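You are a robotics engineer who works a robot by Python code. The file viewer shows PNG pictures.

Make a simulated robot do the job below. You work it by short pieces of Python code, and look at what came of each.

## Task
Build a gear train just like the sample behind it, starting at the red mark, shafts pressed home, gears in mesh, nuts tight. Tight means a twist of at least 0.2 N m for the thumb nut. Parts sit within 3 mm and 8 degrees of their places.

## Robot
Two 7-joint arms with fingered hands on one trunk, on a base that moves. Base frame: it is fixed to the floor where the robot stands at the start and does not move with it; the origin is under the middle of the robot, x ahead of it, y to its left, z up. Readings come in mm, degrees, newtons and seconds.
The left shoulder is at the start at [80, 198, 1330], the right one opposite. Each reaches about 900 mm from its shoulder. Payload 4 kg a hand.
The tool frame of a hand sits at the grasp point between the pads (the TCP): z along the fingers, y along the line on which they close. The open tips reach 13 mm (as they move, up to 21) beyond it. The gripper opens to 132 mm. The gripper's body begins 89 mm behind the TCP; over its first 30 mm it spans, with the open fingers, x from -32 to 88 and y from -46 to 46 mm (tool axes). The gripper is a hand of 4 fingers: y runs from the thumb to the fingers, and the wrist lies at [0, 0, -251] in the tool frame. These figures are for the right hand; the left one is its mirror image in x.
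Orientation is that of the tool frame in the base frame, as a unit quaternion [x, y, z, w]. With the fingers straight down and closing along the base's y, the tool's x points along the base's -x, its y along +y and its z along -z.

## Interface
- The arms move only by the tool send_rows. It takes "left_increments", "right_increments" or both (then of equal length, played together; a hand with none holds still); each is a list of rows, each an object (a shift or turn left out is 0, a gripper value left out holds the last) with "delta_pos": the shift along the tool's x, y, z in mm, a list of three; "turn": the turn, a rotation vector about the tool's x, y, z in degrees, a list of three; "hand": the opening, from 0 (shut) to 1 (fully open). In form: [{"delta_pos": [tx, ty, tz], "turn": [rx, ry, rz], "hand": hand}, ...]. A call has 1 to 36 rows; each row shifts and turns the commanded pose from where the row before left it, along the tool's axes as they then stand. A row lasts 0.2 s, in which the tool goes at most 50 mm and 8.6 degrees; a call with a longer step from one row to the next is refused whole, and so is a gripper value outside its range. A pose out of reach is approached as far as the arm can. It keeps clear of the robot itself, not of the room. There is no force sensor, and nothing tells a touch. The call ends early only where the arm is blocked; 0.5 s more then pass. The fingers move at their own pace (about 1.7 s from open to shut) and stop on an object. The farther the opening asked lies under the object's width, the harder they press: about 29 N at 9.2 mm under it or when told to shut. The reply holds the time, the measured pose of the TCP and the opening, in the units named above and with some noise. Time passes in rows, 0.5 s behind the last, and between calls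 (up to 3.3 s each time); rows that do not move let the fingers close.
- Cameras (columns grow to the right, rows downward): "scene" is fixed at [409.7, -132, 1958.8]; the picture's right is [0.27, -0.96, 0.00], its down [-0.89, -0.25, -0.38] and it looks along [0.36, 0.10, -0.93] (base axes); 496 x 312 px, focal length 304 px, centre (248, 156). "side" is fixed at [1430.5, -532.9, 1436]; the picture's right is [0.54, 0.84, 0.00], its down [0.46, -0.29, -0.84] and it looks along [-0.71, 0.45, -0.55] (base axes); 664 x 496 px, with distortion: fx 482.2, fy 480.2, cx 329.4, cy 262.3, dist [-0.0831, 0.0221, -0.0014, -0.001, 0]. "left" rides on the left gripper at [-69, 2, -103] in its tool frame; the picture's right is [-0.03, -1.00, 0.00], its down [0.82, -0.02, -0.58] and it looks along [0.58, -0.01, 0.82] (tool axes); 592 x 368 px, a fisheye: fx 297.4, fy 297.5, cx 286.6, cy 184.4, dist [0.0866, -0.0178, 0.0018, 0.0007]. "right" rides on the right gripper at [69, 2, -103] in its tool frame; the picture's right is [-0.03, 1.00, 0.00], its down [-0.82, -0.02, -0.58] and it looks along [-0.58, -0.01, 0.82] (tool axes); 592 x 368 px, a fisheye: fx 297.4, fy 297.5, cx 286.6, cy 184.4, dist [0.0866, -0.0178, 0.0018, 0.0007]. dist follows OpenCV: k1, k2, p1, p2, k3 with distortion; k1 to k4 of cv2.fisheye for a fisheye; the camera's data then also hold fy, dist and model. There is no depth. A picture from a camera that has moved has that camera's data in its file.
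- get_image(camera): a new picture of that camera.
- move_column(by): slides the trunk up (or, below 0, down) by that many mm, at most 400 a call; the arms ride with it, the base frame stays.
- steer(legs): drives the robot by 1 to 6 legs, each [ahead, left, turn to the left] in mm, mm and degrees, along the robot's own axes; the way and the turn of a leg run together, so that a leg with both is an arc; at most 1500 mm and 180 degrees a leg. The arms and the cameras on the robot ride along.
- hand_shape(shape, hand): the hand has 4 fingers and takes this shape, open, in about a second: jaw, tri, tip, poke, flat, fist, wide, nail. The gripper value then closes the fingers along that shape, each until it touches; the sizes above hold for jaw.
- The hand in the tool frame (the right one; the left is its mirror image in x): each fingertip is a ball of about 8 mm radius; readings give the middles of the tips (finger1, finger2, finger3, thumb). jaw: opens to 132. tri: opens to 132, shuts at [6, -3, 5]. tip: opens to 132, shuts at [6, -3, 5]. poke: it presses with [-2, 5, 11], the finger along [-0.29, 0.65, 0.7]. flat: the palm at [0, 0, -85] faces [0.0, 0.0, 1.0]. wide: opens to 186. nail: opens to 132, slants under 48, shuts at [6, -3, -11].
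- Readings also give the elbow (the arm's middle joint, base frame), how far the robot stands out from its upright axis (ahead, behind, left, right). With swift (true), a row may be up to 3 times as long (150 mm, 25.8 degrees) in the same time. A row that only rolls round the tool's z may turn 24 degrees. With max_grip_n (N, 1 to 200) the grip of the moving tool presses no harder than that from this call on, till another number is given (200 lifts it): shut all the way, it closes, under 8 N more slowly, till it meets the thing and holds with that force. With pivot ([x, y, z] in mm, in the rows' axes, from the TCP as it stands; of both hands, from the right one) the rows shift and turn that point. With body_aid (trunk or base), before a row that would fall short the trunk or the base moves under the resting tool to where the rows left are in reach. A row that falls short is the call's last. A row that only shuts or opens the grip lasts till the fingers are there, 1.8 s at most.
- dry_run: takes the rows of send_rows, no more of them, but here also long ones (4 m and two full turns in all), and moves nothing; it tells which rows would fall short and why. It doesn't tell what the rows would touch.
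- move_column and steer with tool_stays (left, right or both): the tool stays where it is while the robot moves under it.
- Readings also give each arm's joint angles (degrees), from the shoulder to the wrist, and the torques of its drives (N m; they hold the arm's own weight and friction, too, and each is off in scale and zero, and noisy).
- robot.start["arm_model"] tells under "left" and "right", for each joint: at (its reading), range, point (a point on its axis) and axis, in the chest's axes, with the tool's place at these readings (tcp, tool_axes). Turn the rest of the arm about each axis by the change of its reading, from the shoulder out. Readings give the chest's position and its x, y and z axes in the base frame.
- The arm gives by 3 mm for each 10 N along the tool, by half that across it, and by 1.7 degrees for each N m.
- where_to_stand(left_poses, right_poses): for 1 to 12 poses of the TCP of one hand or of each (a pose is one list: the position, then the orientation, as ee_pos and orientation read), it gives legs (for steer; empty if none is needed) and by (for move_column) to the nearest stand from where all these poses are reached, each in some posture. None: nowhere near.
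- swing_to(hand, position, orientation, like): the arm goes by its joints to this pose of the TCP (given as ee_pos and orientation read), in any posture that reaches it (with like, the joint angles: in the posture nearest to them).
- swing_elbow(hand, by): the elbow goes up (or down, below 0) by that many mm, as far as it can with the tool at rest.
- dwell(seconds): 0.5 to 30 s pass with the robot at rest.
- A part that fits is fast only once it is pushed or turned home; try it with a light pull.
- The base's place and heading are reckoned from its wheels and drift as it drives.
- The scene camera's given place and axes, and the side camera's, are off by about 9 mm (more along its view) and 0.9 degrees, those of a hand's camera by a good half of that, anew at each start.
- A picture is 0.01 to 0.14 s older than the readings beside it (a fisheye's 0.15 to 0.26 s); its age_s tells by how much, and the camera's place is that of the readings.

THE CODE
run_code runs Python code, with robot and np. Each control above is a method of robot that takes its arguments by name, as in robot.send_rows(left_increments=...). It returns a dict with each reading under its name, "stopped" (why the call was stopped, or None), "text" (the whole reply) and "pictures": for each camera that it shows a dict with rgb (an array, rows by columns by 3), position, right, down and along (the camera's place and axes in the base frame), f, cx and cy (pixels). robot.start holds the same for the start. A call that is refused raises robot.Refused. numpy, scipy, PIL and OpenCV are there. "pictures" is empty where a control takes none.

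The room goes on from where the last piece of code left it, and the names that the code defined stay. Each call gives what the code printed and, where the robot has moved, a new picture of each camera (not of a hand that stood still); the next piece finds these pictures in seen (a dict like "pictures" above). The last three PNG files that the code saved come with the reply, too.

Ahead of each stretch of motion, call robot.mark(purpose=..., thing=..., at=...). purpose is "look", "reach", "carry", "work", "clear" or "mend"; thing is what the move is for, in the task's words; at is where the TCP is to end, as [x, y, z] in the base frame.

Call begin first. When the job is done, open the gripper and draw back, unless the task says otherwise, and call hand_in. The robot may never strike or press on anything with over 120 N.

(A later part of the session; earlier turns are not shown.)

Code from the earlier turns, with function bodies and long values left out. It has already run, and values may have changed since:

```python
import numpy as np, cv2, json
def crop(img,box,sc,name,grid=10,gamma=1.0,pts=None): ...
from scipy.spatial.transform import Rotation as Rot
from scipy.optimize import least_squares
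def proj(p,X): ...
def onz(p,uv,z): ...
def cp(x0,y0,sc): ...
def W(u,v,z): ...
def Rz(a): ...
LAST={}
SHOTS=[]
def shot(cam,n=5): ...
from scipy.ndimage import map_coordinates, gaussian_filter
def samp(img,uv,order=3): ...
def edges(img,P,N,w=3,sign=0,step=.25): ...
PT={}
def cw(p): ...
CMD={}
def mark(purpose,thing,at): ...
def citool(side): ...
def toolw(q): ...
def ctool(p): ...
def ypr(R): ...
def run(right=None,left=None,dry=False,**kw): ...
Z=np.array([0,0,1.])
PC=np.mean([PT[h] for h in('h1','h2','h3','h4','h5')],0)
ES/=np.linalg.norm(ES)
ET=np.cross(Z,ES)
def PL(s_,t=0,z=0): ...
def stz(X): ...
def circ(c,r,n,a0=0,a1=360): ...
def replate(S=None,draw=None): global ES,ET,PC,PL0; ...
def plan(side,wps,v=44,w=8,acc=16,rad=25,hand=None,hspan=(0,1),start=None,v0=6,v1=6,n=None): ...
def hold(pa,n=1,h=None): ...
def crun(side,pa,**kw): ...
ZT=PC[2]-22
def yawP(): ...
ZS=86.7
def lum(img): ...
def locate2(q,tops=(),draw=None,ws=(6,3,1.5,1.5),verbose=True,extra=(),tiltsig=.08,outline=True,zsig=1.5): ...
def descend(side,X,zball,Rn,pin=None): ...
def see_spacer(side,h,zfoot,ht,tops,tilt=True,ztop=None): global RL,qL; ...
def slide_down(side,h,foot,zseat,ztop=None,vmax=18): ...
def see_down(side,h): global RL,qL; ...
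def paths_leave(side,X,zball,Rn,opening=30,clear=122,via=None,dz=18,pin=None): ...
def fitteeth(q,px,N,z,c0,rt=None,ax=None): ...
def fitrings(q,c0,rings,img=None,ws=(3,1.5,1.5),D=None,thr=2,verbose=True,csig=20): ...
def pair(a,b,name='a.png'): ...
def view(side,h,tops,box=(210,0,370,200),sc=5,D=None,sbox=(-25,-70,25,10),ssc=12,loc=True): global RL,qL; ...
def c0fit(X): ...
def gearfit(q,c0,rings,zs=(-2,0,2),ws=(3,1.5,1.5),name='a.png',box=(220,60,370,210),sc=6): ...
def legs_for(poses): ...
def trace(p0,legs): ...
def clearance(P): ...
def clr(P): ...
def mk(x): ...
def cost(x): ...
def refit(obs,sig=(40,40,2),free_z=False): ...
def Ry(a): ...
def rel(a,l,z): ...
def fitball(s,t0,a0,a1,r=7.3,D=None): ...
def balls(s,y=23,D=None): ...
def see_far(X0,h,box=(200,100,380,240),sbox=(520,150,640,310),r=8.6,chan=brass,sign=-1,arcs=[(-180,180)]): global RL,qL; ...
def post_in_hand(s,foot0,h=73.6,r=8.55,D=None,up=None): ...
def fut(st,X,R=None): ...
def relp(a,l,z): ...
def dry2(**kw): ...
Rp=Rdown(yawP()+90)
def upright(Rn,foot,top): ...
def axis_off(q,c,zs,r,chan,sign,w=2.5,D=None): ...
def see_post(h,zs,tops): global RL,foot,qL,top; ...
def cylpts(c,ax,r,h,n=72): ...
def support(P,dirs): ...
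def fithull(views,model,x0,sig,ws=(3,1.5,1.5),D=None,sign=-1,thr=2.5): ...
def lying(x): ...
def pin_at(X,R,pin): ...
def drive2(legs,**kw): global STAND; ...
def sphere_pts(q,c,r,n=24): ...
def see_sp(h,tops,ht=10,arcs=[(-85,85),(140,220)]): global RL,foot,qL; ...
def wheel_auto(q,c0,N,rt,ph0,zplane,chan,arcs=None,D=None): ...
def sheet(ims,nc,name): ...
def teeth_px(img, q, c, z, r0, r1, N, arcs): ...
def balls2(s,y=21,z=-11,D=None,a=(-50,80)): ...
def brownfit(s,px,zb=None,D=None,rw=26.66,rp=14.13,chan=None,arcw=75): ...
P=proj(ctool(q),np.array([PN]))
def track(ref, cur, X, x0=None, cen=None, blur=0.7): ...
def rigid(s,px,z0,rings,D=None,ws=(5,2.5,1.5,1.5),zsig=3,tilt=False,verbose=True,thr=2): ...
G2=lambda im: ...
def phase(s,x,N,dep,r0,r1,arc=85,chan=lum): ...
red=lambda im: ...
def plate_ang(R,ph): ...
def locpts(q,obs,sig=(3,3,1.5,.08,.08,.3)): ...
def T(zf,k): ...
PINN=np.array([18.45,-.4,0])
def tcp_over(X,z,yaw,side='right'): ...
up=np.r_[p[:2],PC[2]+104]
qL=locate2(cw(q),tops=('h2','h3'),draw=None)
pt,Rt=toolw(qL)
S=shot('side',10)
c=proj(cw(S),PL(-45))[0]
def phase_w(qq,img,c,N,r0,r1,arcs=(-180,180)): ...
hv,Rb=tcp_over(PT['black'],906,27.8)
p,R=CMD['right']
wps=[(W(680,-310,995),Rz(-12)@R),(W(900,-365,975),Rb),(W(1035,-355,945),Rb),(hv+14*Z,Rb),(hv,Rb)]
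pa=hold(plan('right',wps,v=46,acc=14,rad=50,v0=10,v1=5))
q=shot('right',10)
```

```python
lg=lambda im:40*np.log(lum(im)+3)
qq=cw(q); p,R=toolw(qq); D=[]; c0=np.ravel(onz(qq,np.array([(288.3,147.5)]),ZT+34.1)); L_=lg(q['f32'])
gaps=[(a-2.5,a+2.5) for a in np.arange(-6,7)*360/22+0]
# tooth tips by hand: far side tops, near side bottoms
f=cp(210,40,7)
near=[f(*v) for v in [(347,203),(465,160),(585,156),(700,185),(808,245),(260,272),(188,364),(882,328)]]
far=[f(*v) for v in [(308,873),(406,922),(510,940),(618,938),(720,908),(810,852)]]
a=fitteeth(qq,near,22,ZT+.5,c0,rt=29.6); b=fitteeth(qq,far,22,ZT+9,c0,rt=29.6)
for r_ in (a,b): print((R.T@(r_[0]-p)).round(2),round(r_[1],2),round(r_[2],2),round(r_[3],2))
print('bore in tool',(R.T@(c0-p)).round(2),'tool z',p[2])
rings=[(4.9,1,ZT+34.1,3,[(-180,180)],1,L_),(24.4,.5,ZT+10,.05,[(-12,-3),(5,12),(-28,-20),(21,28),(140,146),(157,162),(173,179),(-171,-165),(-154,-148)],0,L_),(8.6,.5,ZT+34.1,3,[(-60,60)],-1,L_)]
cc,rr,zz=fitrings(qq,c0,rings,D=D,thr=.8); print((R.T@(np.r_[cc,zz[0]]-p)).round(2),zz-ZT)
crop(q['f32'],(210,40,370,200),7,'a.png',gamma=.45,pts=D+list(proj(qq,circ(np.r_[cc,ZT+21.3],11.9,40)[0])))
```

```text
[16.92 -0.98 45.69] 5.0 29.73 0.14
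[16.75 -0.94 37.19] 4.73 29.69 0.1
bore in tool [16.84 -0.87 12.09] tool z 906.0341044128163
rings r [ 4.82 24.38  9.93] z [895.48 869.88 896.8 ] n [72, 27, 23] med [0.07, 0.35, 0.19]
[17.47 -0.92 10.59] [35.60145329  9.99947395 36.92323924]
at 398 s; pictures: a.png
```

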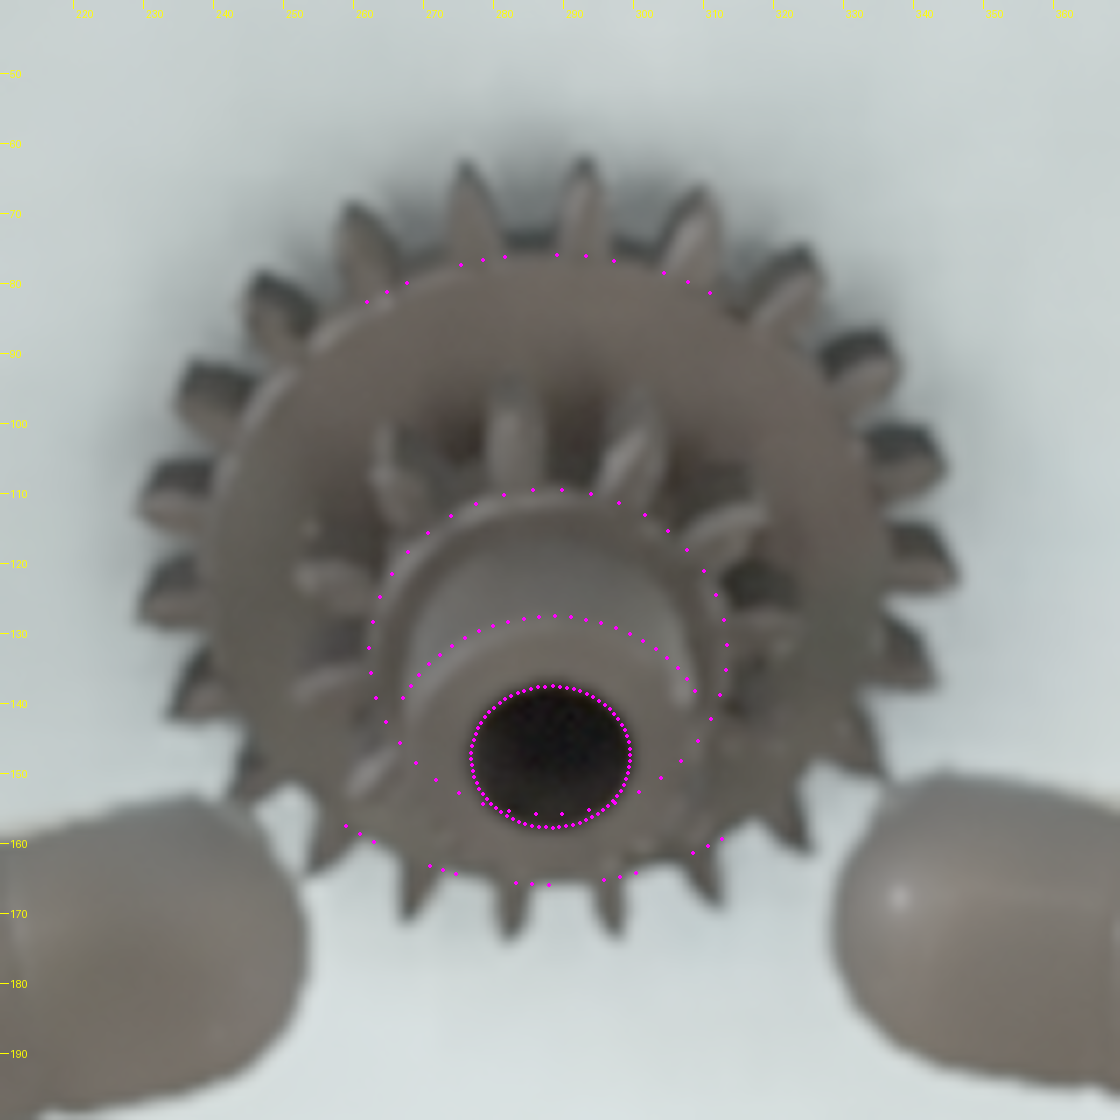

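```python
def tipfit_g(s,px,z0,N,ph,rt,rb,H=34.1,chan=lg,sb=1,st_=1,free='xyzp',D=None,arc=72,back=True,zb=.5,zt=9,zsig=3):
    """bore rim and the wheel's tooth tips, in the tool frame. ph: deg about tool z. returns x,y,z,ph,rt,rb,tilt x,tilt y"""
    qt=ctool(s); img=chan(s['f32']); c=np.ravel(onz(qt,np.array([px],float),z0)); x=np.r_[c,ph,rt,rb,0,0]; x0=x.copy()
    sg=np.array([20,20,zsig,3,1,1,3,3.]); sg[['xyzptbuv'[i] not in free for i in range(8)]]=1e-3
    cam=np.degrees(np.arctan2(*(qt['position']-c)[1::-1])); k=np.arange(N); A=(ph+k*360/N-cam+180)%360-180
    kf=k[np.abs(A)<arc]; kb=k[np.abs(A)>(152 if back else 200)]; kk=np.r_[kf,kb]; zz=np.r_[np.full(len(kf),H-zb),np.full(len(kb),H-zt)]; ab=np.radians(np.arange(0,360,6.))
    def XX(x_,dr=0,da=0):
        a=np.radians(x_[3]+kk*360/N+da); M=Rot.from_rotvec(np.radians([x_[6],x_[7],0])).as_matrix()
        return x_[:3]+np.r_[np.c_[(x_[5]+dr)*np.cos(ab),(x_[5]+dr)*np.sin(ab),0*ab],np.c_[(x_[4]+dr)*np.cos(a),(x_[4]+dr)*np.sin(a),zz]]@M.T
    nb=len(ab)
    for w in(5,3,2,1.5,1.5):
        P=proj(qt,XX(x)); N_=proj(qt,XX(x,.3))-P; T=proj(qt,XX(x,0,.5))-P
        tb=np.roll(P[:nb],-1,0)-np.roll(P[:nb],1,0); N_[:nb]=np.c_[tb[:,1],-tb[:,0]]*np.sign((np.c_[tb[:,1],-tb[:,0]]*N_[:nb]).sum(1))[:,None]
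        N_/=np.linalg.norm(N_,axis=1)[:,None]; E=P.copy(); st=np.zeros(len(P))
        E[:nb],st[:nb]=edges(img,P[:nb],N_[:nb],w=w+.5,sign=sb); E[nb:],st[nb:]=edges(img,P[nb:],N_[nb:],w=min(w,3)+.5,sign=st_)
        ok=st>1.5; ok[nb:]&=w<4; wt=np.r_[np.full(nb,.4),np.full(len(kk),.25)]
        r=least_squares(lambda x_:np.r_[(((proj(qt,XX(x_))-E)*N_).sum(1)/wt)[ok],(x_-x0)/np.where(np.arange(8)==3,1e-3,np.where((np.arange(8)==2)&(w>4),1e-2,sg))],x,loss='cauchy',f_scale=1 if w<2.5 else 3); x=r.x
        if 'p' in free:
            a=np.radians(np.arange(-arc,arc,.25)+cam); M=Rot.from_rotvec(np.radians([x[6],x[7],0])).as_matrix(); v=0
            for r_ in np.linspace(rt-3.2,rt-1.2,4): v=v-st_*samp(img,proj(qt,x[:3]+np.c_[r_*np.cos(a),r_*np.sin(a),0*a+H-4.5]@M.T),1)
            v=v-gaussian_filter(v,2*360/N); pn_=np.degrees(np.angle((v*np.hanning(len(a))*np.exp(1j*N*a)).sum()))/N; x[3]+=(pn_-x[3]+180/N)%(360/N)-180/N; x0[3]=x[3]
    e=np.abs(((proj(qt,XX(x))-E)*N_).sum(1)); print('hub top',x[:3].round(2),'ph',x[3].round(2),'r',x[4:6].round(2),'tilt',x[6:].round(1),'n',ok[:nb].sum(),ok[nb:].sum(),'med',np.median(e[:nb][ok[:nb]]).round(2),np.median(e[nb:][ok[nb:]]).round(2))
    if D is not None: D.extend(proj(qt,XX(x)))
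    return x,max(np.median(e[:nb][ok[:nb]]),np.median(e[nb:][ok[nb:]]))
v=R.T@np.array([np.cos(np.radians(4.85)),np.sin(np.radians(4.85)),0]); ph0=np.degrees(np.arctan2(v[1],v[0])); ph0=(ph0+180/22)%(360/22)-180/22; print(ph0)
xk,e=tipfit_g(q,(288.3,147.5),12.1,22,ph0,29.6,4.82,free='xyptb'); assert e<.4
pc,Rc=CMD['right']; Rb2=Rz(7)@Rc; X=pc+Rc@xk[:3]; tg=X-Rb2@np.array([18.45,-.4,-13.3])
mark('reach','black gear',tg)
crun('right',hold(plan('right',[(tg+9*Z,Rb2),(tg,Rb2)],v=8,v0=5,v1=3,rad=3),2))
q=shot('right',10); D=[]; x,e=tipfit_g(q,(290,176),-13.3,22,xk[3]+7,xk[4],xk[5],D=D)
crop(q['f32'],(200,50,380,230),6,'a.png',gamma=.45,pts=D+list(P))
```

```text
6.751003862447574
hub top [16.71 -0.93 12.1 ] ph 6.42 r [29.66  4.89] tilt [0. 0.] n 60 12 med 0.08 0.22
right t 399.2 cmd [1071.9 -313.9  880.6] ee-cmd [ 0.6  1.6 -1.2] yaw 34.81 tilt [-0.08  0.24] w 26.9 chest 1394.2 stop None tq [0.68, 19.65, 12.32, 5.88]
hub top [ 18.99  -1.1  -13.16] ph 13.01 r [29.66  4.89] tilt [0. 0.] n 60 12 med 0.09 0.26
at 399 s; pictures: scene, right, side, a.png
```

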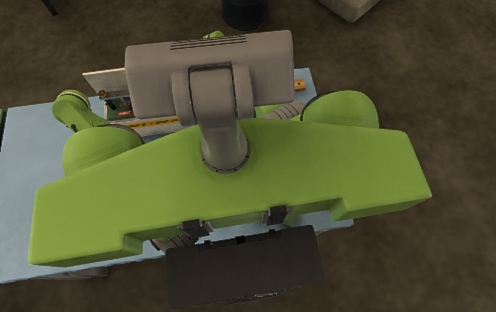

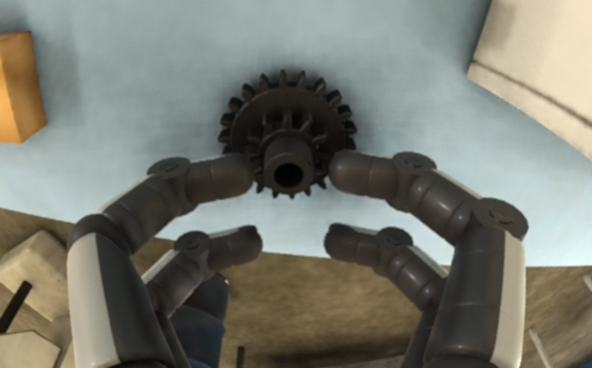

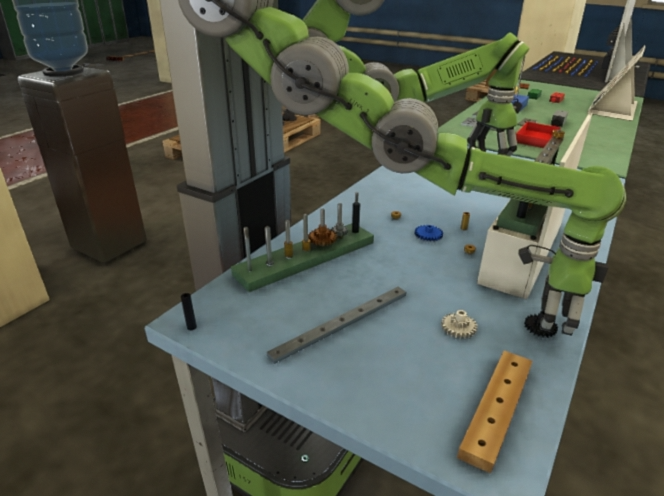

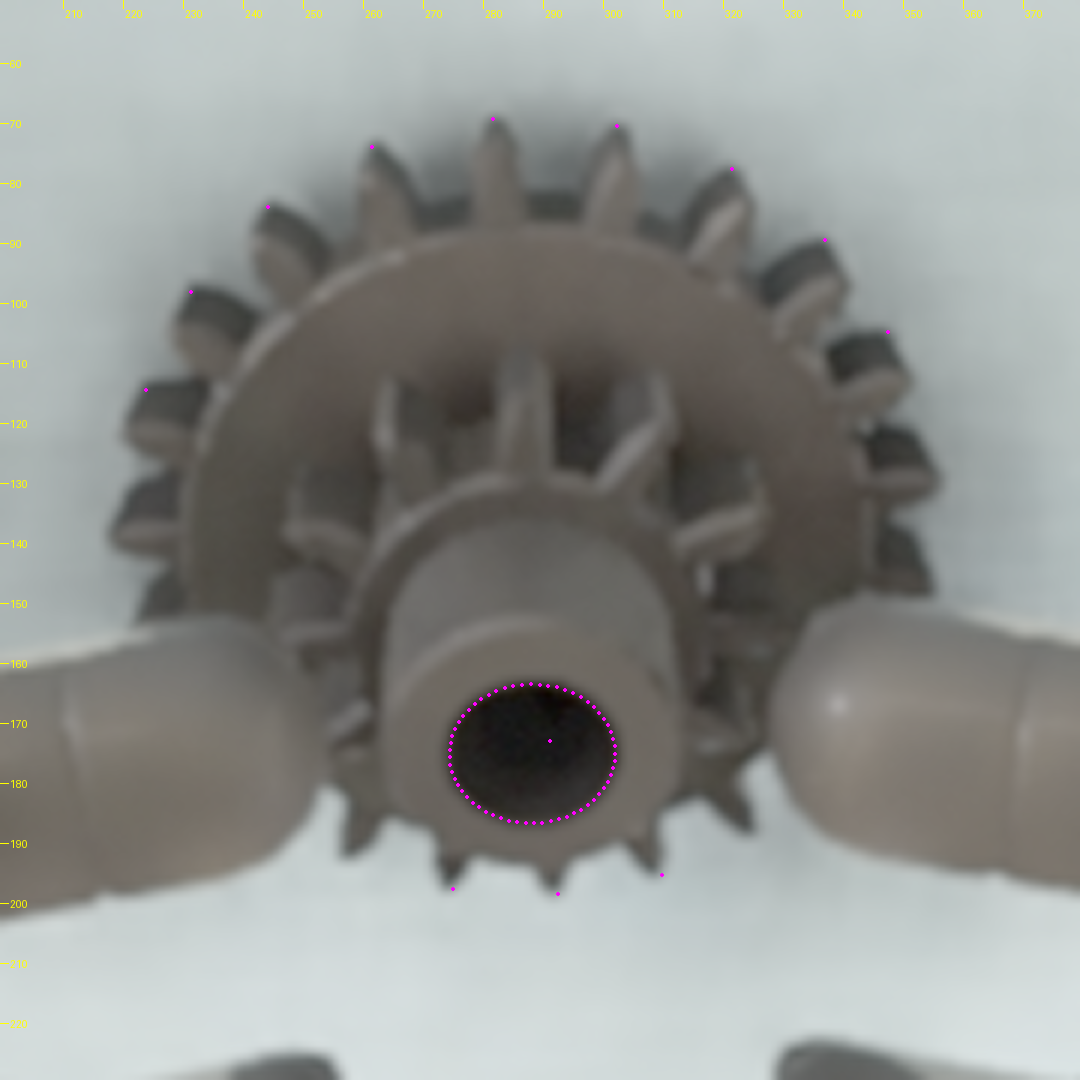

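```python
blue_=lambda im:40*np.log(im[:,:,2]+3)
for i,px,z0,ph in ((213,(290,176),-12.17,-7),(211,(289,139),16.55,-7)):
    xx,e=tipfit_g(SHOTS[i],px,z0,24,ph,32.2,4.9,free='xyptb',chan=lg,back=(i==211))
    xx,e=tipfit_g(SHOTS[i],px,z0,24,ph,32.2,4.9,free='xyptb',chan=blue_,back=(i==211))
xx,e=tipfit_g(q,(288,175),-13.16,22,13,29.66,4.9,free='xyptb',chan=blue_,back=False)
xx,e=tipfit_g(q,(288,175),-13.16,22,13,29.66,4.9,free='xyptb',chan=lg,back=False)
D=[]; qt=ctool(q)
for z_ in (-13.16,-14.5): 
    c=np.ravel(onz(qt,proj(qt,x[:3]),z_)); print(z_,c.round(2))
# hub width along the row through its centre
for s_,row,nm in ((q,175,'black'),(SHOTS[213],176,'brown -12.2'),(SHOTS[217],183,'brown -16.3')):
    v=gaussian_filter(lum(s_['f32'])[row-3:row+4].mean(0),.6); g=np.gradient(v); print(nm,[(k,round(g[k],1)) for k in range(258,320) if abs(g[k])>.6 and abs(g[k])>=max(abs(g[k-1]),abs(g[k+1]))])
```

```text
hub top [ 17.92  -0.3  -12.17] ph -14.32 r [31.71  5.19] tilt [0. 0.] n 60 10 med 0.07 0.86
hub top [ 17.91  -0.31 -12.17] ph -7.35 r [32.7   5.13] tilt [0. 0.] n 60 10 med 0.08 0.14
hub top [18.62 -0.36 16.55] ph -14.17 r [32.23  5.17] tilt [-0.  0.] n 60 11 med 0.06 0.8
hub top [18.63 -0.35 16.55] ph -7.42 r [32.66  5.04] tilt [-0.  0.] n 60 14 med 0.08 0.2
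hub top [ 18.99  -1.09 -13.16] ph 13.01 r [29.64  4.92] tilt [0. 0.] n 60 9 med 0.07 0.17
hub top [ 18.98  -1.1  -13.16] ph 12.91 r [29.64  4.91] tilt [0. 0.] n 60 9 med 0.07 0.18
-13.16 [ 18.99  -1.1  -13.16]
-14.5 [ 19.86  -1.09 -14.5 ]
black [(259, np.float32(-1.3)), (263, np.float32(4.3)), (274, np.float32(-9.1)), (303, np.float32(9.6)), (313, np.float32(-4.3))]
brown -12.2 [(259, np.float32(-3.4)), (265, np.float32(6.5)), (269, np.float32(-1.1)), (276, np.float32(-6.7)), (285, np.float32(-0.7)), (289, np.float32(1.1)), (298, np.float32(1.0)), (300, np.float32(1.0)), (305, np.float32(5.6)), (310, np.float32(-0.9)), (315, np.float32(-5.4)), (319, np.float32(8.4))]
brown -16.3 [(258, np.float32(-1.6)), (261, np.float32(-1.2)), (265, np.float32(8.2)), (275, np.float32(-8.0)), (279, np.float32(0.8)), (283, np.float32(-2.0)), (287, np.float32(-1.4)), (300, np.float32(1.0)), (305, np.float32(8.2)), (311, np.float32(0.8)), (316, np.float32(-8.7))]
at 399 s; pictures: none, as the robot has not moved
```

```python
def ballrows(s):
    b=balls2(s,y=21,a=(-10,85)); print('balls',b[0][2].round(2),b[1][2].round(2))
def bore_px(s,x): print('bore px',proj(ctool(s),x[:3])[0].round(2))
ballrows(q); bore_px(q,x)
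pc,Rc=CMD['right']; tg=pc+Rc@np.array([0,-.6,2.2])
run(right=[(tg,Rc,None),(tg,Rc,None)])
q=shot('right',10); D=[]; print(LAST['right_fingertips']); x,e=tipfit_g(q,(290,179),-15.3,22,13,29.64,4.91,D=D); ballrows(q); bore_px(q,x)
crop(q['f32'],(200,50,380,230),5,'a.png',gamma=.45,pts=D+list(P))
```

```text
balls [18.31 -0.08] [-17.79  -0.09]
bore px [288.23 175.42]
right t 399.6 cmd [1072.  -314.5  878.4] ee-cmd [ 1.4  2.4 -1.7] yaw 34.81 tilt [-0.08  0.24] w 26.9 chest 1394.2 stop None tq [0.85, 18.92, 12.35, 6.28]
[[17.3, 21.3, -11.1], [-18.2, 20.6, -11.4], [-18.6, -21.0, -11.2], [18.4, -21.2, -10.8]]
hub top [ 19.31  -0.57 -14.88] ph 13.2 r [29.64  4.91] tilt [0. 0.] n 60 12 med 0.06 0.12
balls [18.03 -0.22] [-17.68  -0.25]
bore px [289.76 177.3 ]
at 400 s; pictures: scene, side, a.png
```

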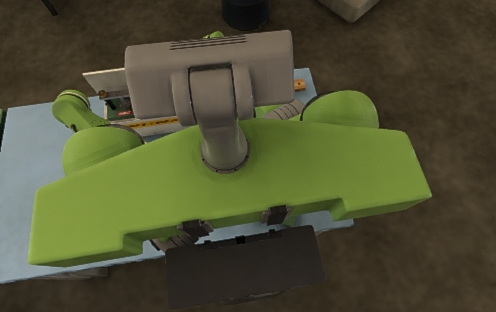

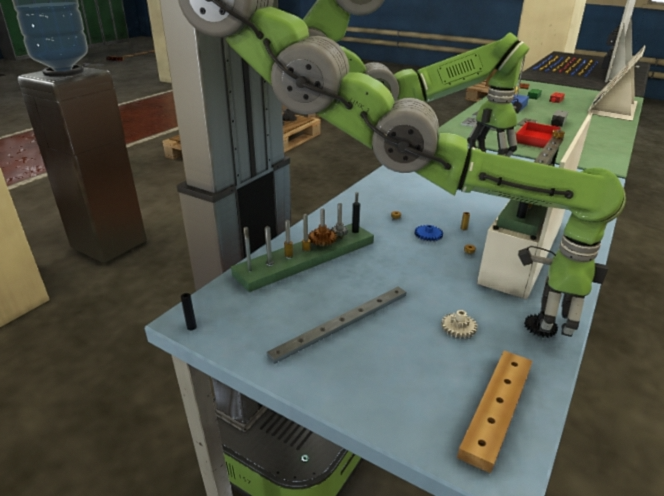

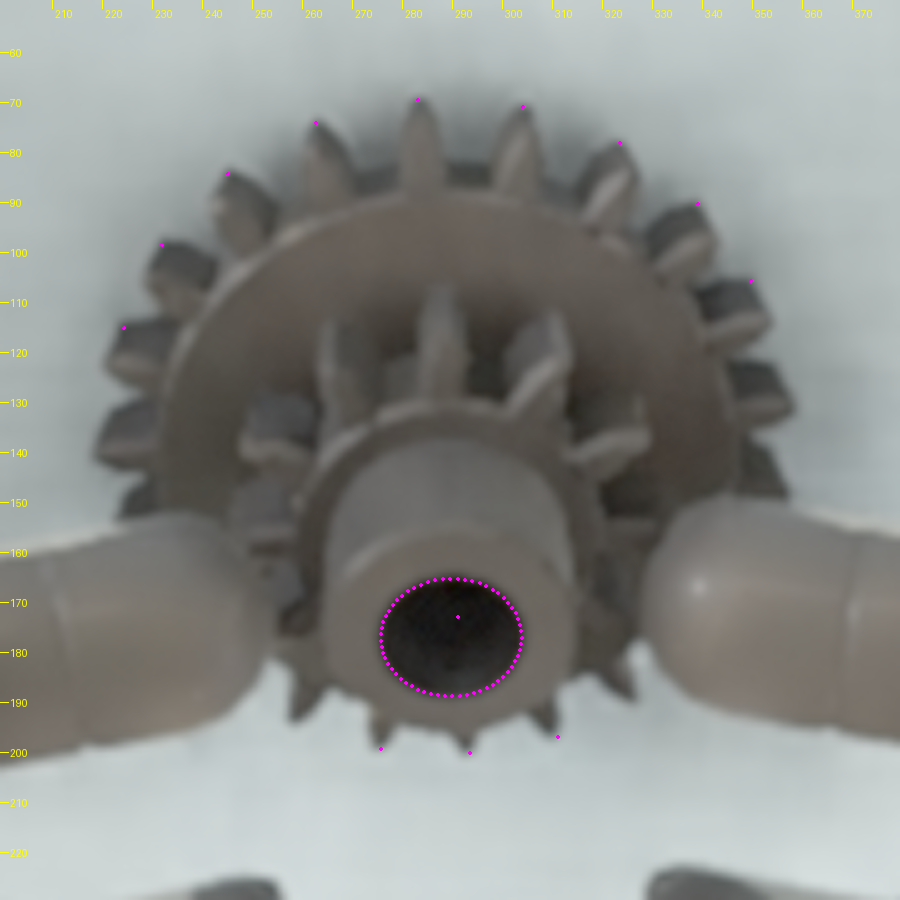

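```python
pc,Rc=CMD['right']; tg=pc+Rc@np.array([0,0,1.0])
run(right=[(tg,Rc,None),(tg,Rc,None)])
q=shot('right',10); D=[]; print(LAST['right_fingertips']); x,e=tipfit_g(q,(290,179),-16,22,13,29.64,4.91,D=D); ballrows(q); bore_px(q,x)
crop(q['f32'],(200,50,380,230),5,'a.png',gamma=.45,pts=D+list(P))
```

```text
right t 400.4 cmd [1072.  -314.5  877.4] ee-cmd [ 1.7  2.  -0.8] yaw 34.81 tilt [-0.17  0.38] w 26.9 chest 1394.2 stop None tq [1.04, 18.34, 11.3, 5.16]
[[17.3, 21.3, -11.1], [-18.2, 20.6, -11.4], [-18.6, -21.0, -11.2], [18.4, -21.2, -10.8]]
hub top [ 1.949e+01 -1.000e-02 -1.567e+01] ph 13.39 r [29.64  4.91] tilt [0. 0.] n 60 12 med 0.06 0.31
balls [17.91 -0.11] [-17.62  -0.23]
bore px [291.41 178.1 ]
at 400 s; pictures: scene, side, a.png
```

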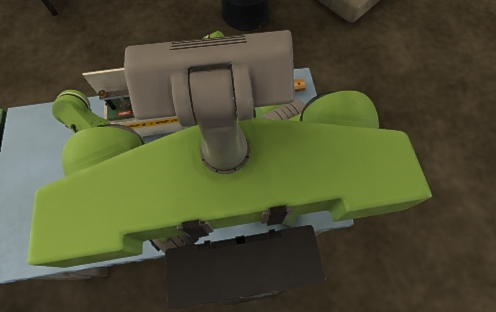

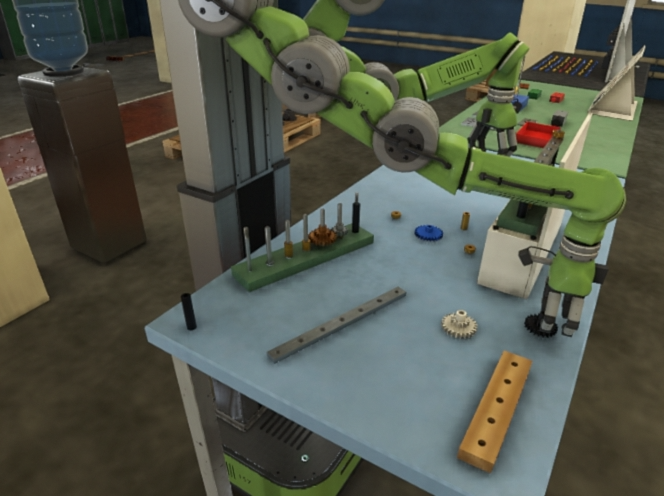

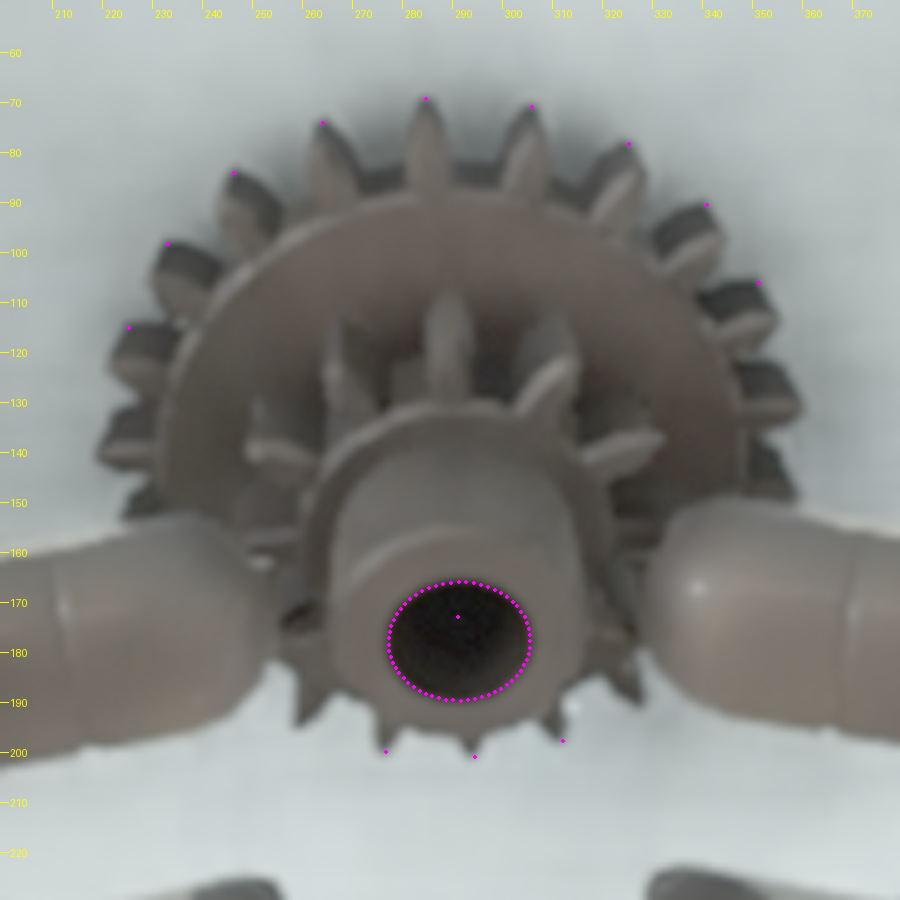

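```python
pc,Rc=CMD['right']; tg=pc+Rc@np.array([.25,.3,-1.0])
run(right=[(tg,Rc,None),(tg,Rc,None),(tg,Rc,0.),(tg,Rc,None),(tg,Rc,None)],max_grip_n=5)
q=shot('right',10); D=[]; print(LAST['right_fingertips']); x,e=tipfit_g(q,(290,178),-15,22,13,29.64,4.91,D=D); bore_px(q,x)
crop(q['f32'],(200,50,380,260),5,'a.png',gamma=.45,pts=D+list(P))
```

```text
right t 401.9 cmd [1071.7 -314.3  878.4] ee-cmd [ 1.2  2.3 -2.1] yaw 34.81 tilt [-0.21  0.15] w 11.3 chest 1394.2 stop None tq [0.95, 17.74, 11.78, 5.67]
[[18.1, 14.9, -11.5], [-18.3, 9.1, -11.3], [-18.2, -8.0, -11.1], [18.0, -17.0, -10.7]]
hub top [ 19.    -0.69 -15.72] ph 13.48 r [29.64  4.91] tilt [0. 0.] n 60 12 med 0.08 0.34
bore px [289.46 179.41]
at 402 s; pictures: scene, right, side, a.png
```

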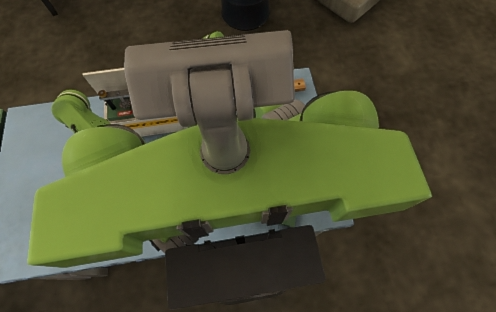

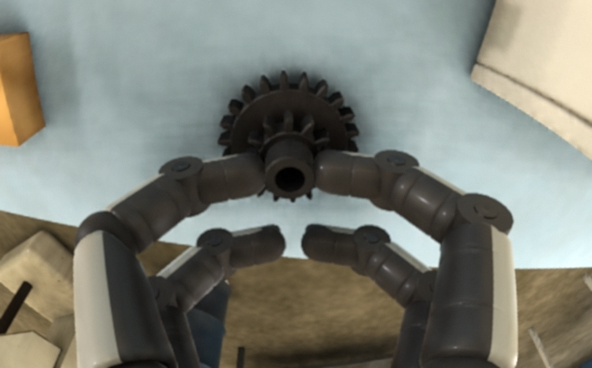

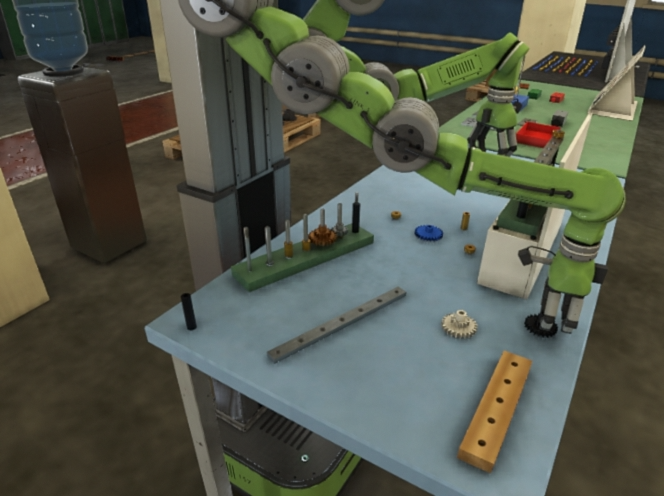

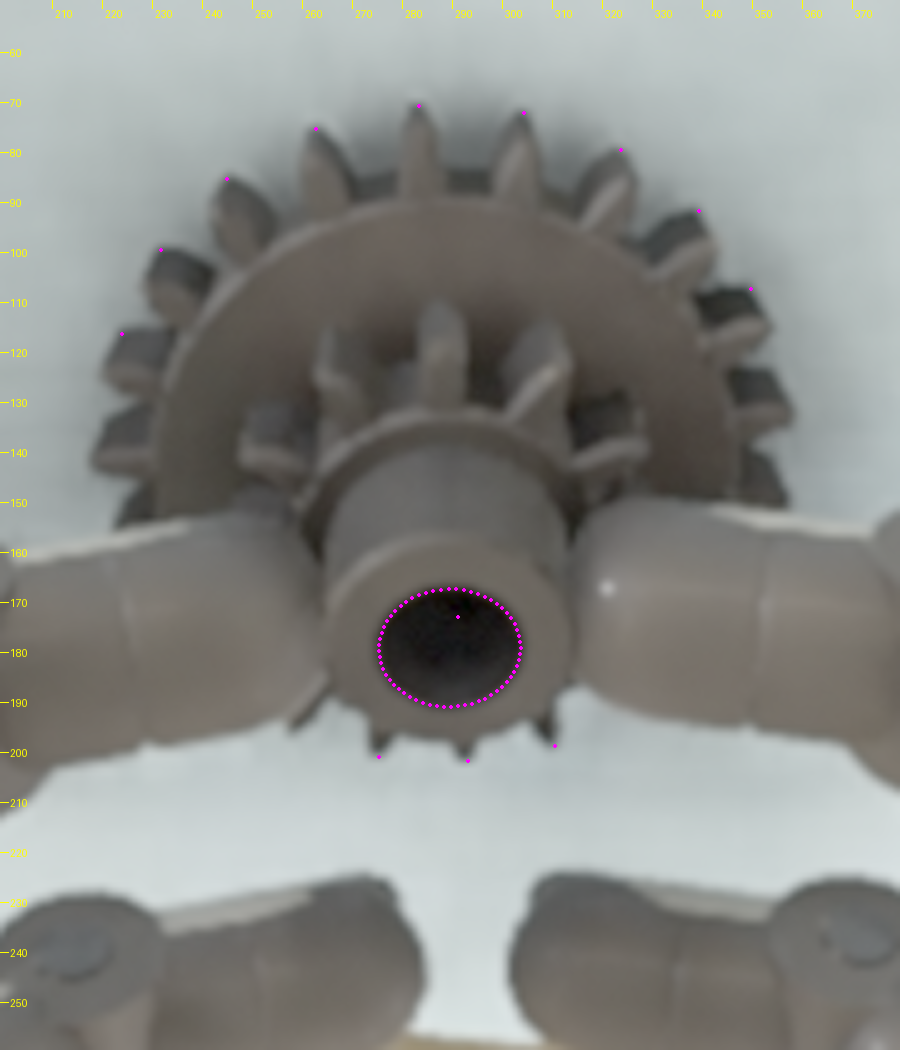

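```python
pc,Rc=CMD['right']; tg=pc+.5*Z
run(right=[(tg,Rc,0.),(tg,Rc,None),(tg,Rc,None)],max_grip_n=18)
q=shot('right',10); D=[]; print(LAST['right_fingertips']); x,e=tipfit_g(q,(290,178),-15,22,13,29.64,4.91,D=D); bore_px(q,x)
crop(q['f32'],(200,50,380,260),5,'a.png',gamma=.45,pts=D+list(P))
```

```text
right t 403.1 cmd [1071.7 -314.3  878.9] ee-cmd [0.8 1.7 0.2] yaw 34.81 tilt [-0.17  0.38] w 5.1 chest 1394.2 stop None tq [0.88, 19.16, 12.28, 5.97]
[[17.9, 12.9, -10.8], [-17.6, 6.3, -10.6], [-18.0, -5.1, -11.0], [18.0, -14.3, -11.0]]
hub top [ 18.73  -0.15 -15.67] ph 8.47 r [29.64  4.91] tilt [0. 0.] n 60 12 med 0.08 0.25
bore px [291.05 179.94]
at 403 s; pictures: scene, right, side, a.png
```

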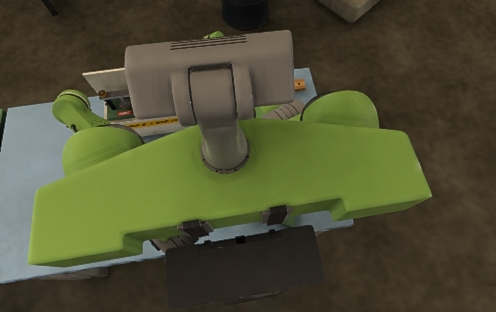

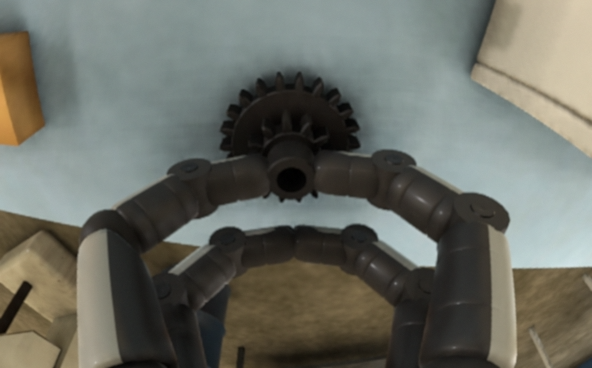

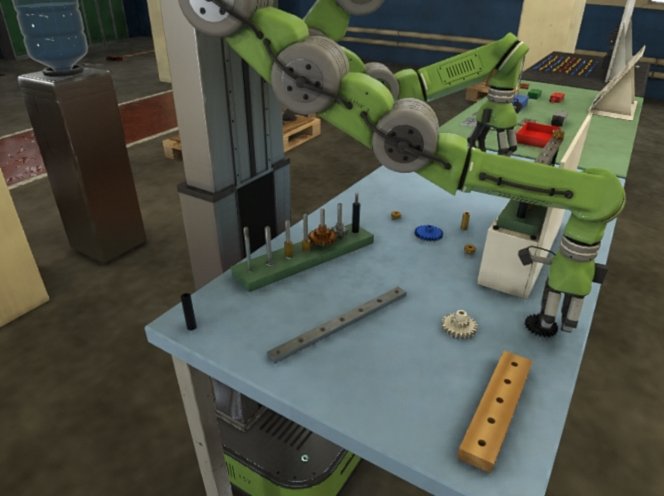

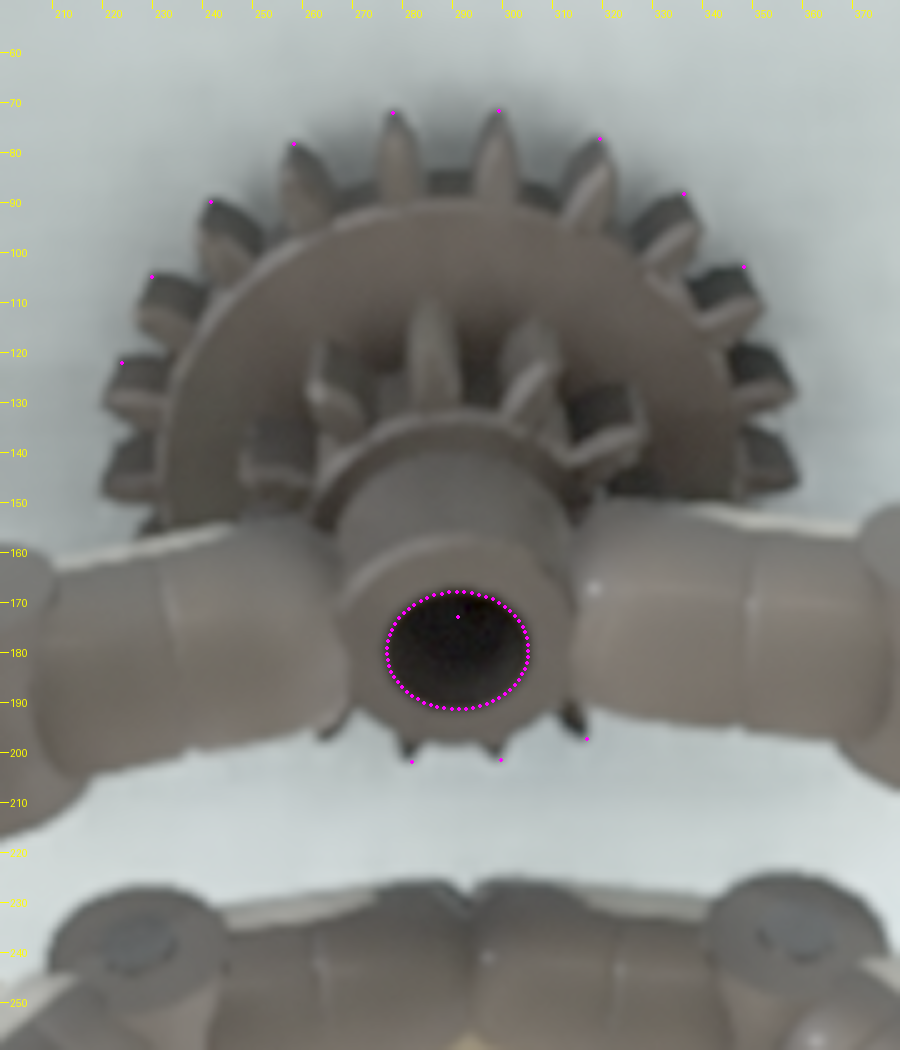

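```python
p,R=CMD['right']
mark('carry','black gear',PL(0,0,44))
run(right=[(p+z*Z,R,None) for z in (2,5,9,13)])
q=shot('right',10); D=[]; print(LAST['right_fingertips']); x,e=tipfit_g(q,(291,178),-14.5,22,x[3],29.64,4.91,D=D,free='xyzpuv'); bore_px(q,x)
crop(q['f32'],(200,50,380,260),5,'a.png',gamma=.45,pts=D+list(P))
```

```text
right t 404.3 cmd [1071.7 -314.3  891.9] ee-cmd [ 1.8  1.9 -1.1] yaw 34.81 tilt [-0.08  0.24] w 5.0 chest 1394.2 stop None tq [0.35, 18.63, 12.68, 6.33]
[[17.9, 12.9, -10.8], [-17.6, 6.3, -10.6], [-18.0, -5.1, -11.0], [18.0, -14.3, -11.0]]
hub top [ 18.7   -0.15 -15.2 ] ph 8.21 r [29.64  4.91] tilt [ 0.8 -0.4] n 60 12 med 0.14 0.19
bore px [291.01 179.25]
at 404 s; pictures: scene, right, side, a.png
```

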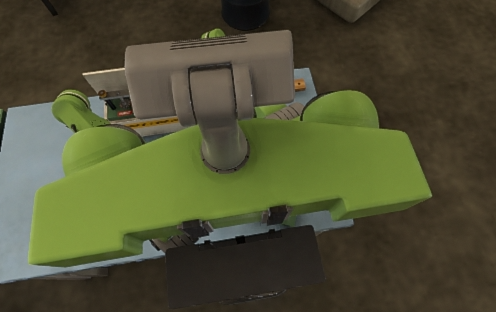

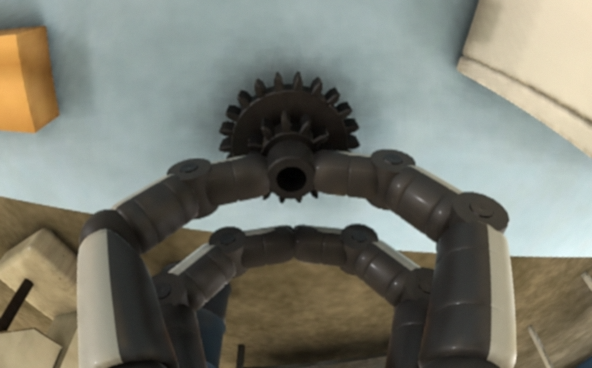

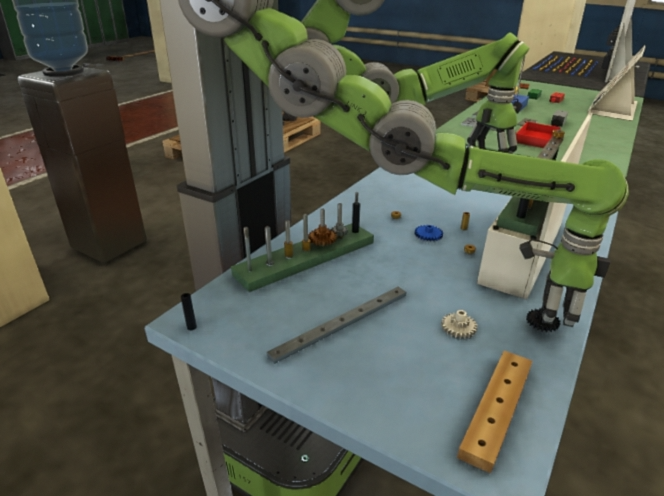

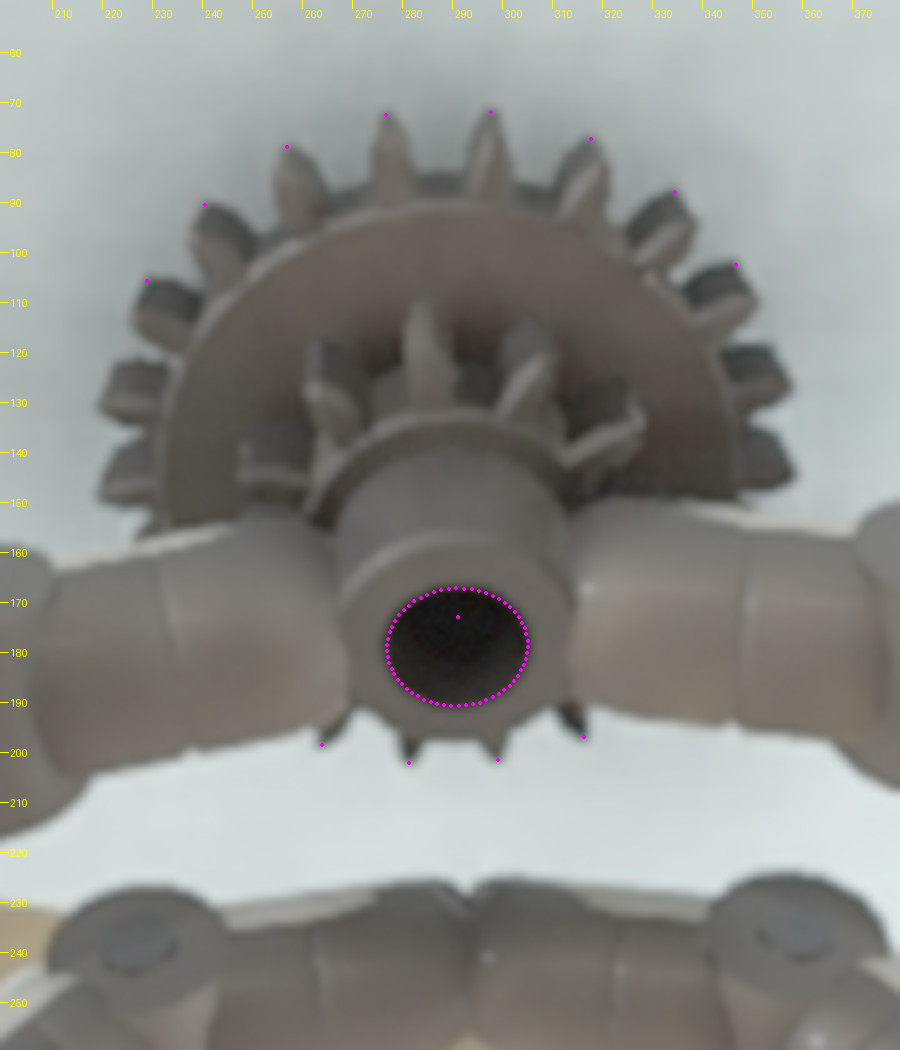

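```python
qt=ctool(SHOTS[211])
for nm,a,b in (('L',(170.5,164.5),(194,244)),('R',(412,162),(391.5,240))):
    r=least_squares(lambda X:np.r_[proj(qt,X)[0]-a,proj(qt,X-[36.5,0,0])[0]-b],np.array([28,40.*(1 if nm=='R' else -1),-18])); print(nm,r.x.round(1),r.fun.round(1))
crop(SHOTS[211]['f32'],(320,130,560,330),5,'a.png',gamma=.6)
def tool_ang(R,ph): return plate_ang(R,ph)
for yaw in (27.8,25.3,22.8): print(yaw,(plate_ang(tcp_over(PL(0),0,yaw)[1],x[3])+8.18)%(360/22)-8.18)
print('pinion ph',phase(q,np.r_[x[:3],0,0],12,13.3,13.5,16.5,arc=70))
```

```text
L [ 29.9 -38.9 -21.7] [ 0.2 -0.1 -0.3  0.1]
R [ 27.7  40.2 -19.8] [-0.3 -0.1  0.3  0.1]
27.8 7.545796142107843
25.3 5.045796142107843
22.8 2.545796142107843
pinion ph -8.028785165022787
at 404 s; pictures: a.png
```

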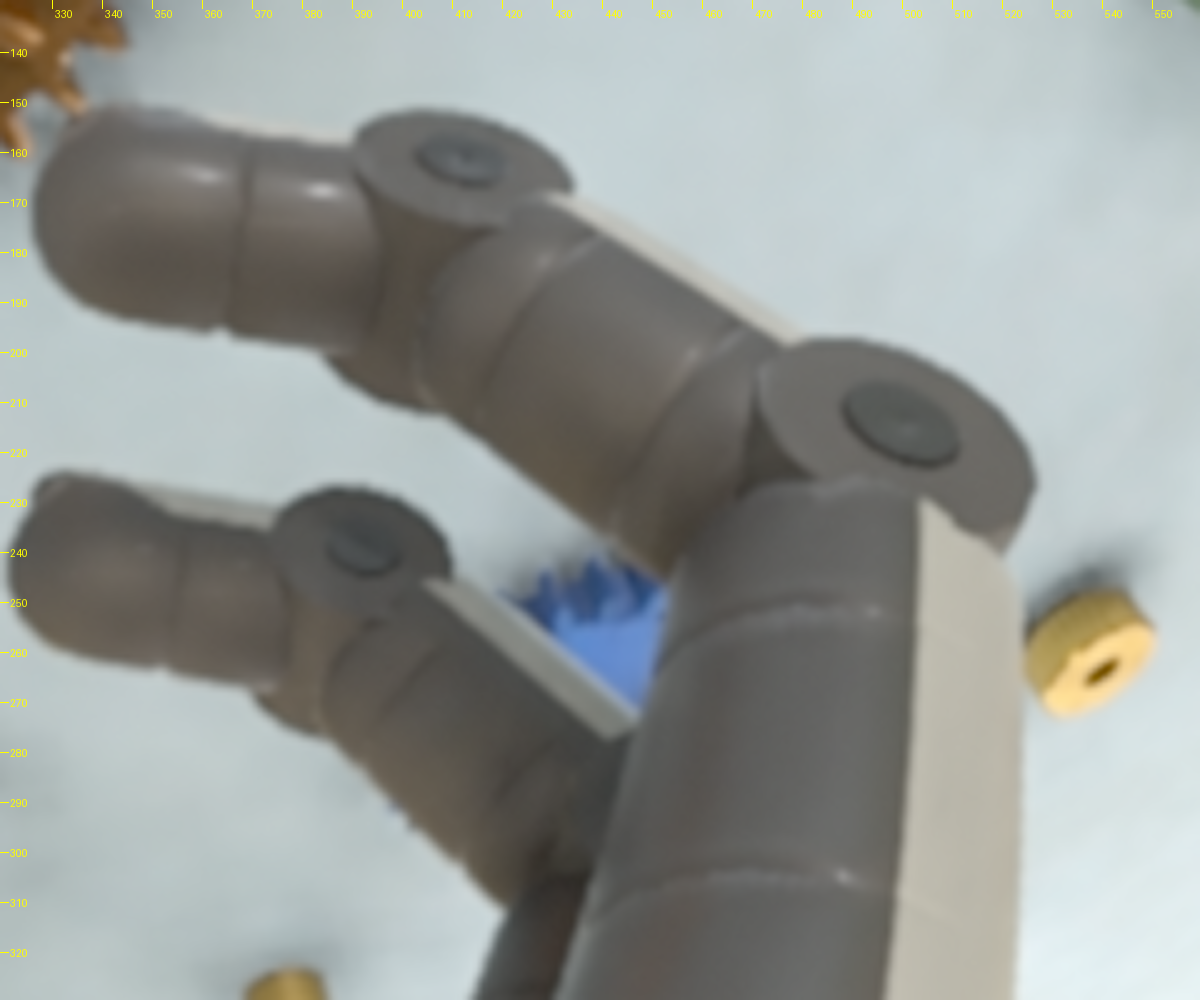

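```python
def foot_of(x,H=34.1,dz=0):
    c=x[:3].copy(); cam=citool('right')[0]; c=cam+(c-cam)*(c[2]+dz-cam[2])/(c[2]-cam[2]); return c+Rot.from_rotvec(np.radians([x[-2],x[-1],0])).apply([0,0,H]),c
foot,htop=foot_of(x,dz=1.0); print(foot,htop)
Rn=tcp_over(PL(0),0,23.8)[1]; p,R=CMD['right']
hv=PL(0,0,ZS+11)-Rn@foot; h0=stz(hv); print(h0)
mark('carry','black gear',PL(0,0,23)-Rn@foot)
wps=[(W(1066,-348,925),R,20),(W(900,-370,985),Rn),(PL(h0[0]+5,110,h0[2]+4),Rn),(PL(h0[0],h0[1]+14,h0[2]+3),Rn),(hv,Rn)]
pa=hold(plan('right',wps,v=40,acc=6,rad=45,v0=4,v1=3)); print(len(pa))
crun('right',pa)
q=shot('right',10); D=[]; x,e=tipfit_g(q,(291,179),-15.2,22,x[3],29.64,4.91,D=D,free='xyzpuv'); foot,htop=foot_of(x,dz=1.0); print(foot)
view('right','h3',('h2','h4'),box=(130,0,460,260),sc=3,D=D)
```

```text
[17.78612595 -0.6334139  19.89116022] [ 18.03331848  -0.1437659  -14.20442806]
[ -6.66  16.5  117.59]
21
right t 409.6 cmd [ 571.2 -345.7  999.5] ee-cmd [ 1.9  1.7 -1.8] yaw 23.85 tilt [-0.22  0.06] w 4.8 chest 1396.8 stop None tq [0.35, -1.15, 7.04, 6.45]
hub top [ 19.48  -0.09 -15.64] ph 9.12 r [29.64  4.91] tilt [1.1 0.2] n 60 11 med 0.15 0.6
[18.93304526 -0.74930185 19.45344632]
locate n [62, 55, 15, 22] med [0.08, 0.07, 0.35, 0.32] shift [0.59 0.84 1.32] [ 0.27 -0.02  0.3 ] bias [ 0.34  0.28 -0.3   0.34] sig [0.09 0.09 0.15]
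tool [ -7.37  16.63 116.59] yaw 24.16 tilt [-0.15  0.34] [[17.9, 12.9, -10.8], [-17.6, 6.3, -10.6], [-18.0, -5.1, -11.0], [18.3, -13.9, -10.8]]
at 410 s; pictures: scene, right, side, a.png
```

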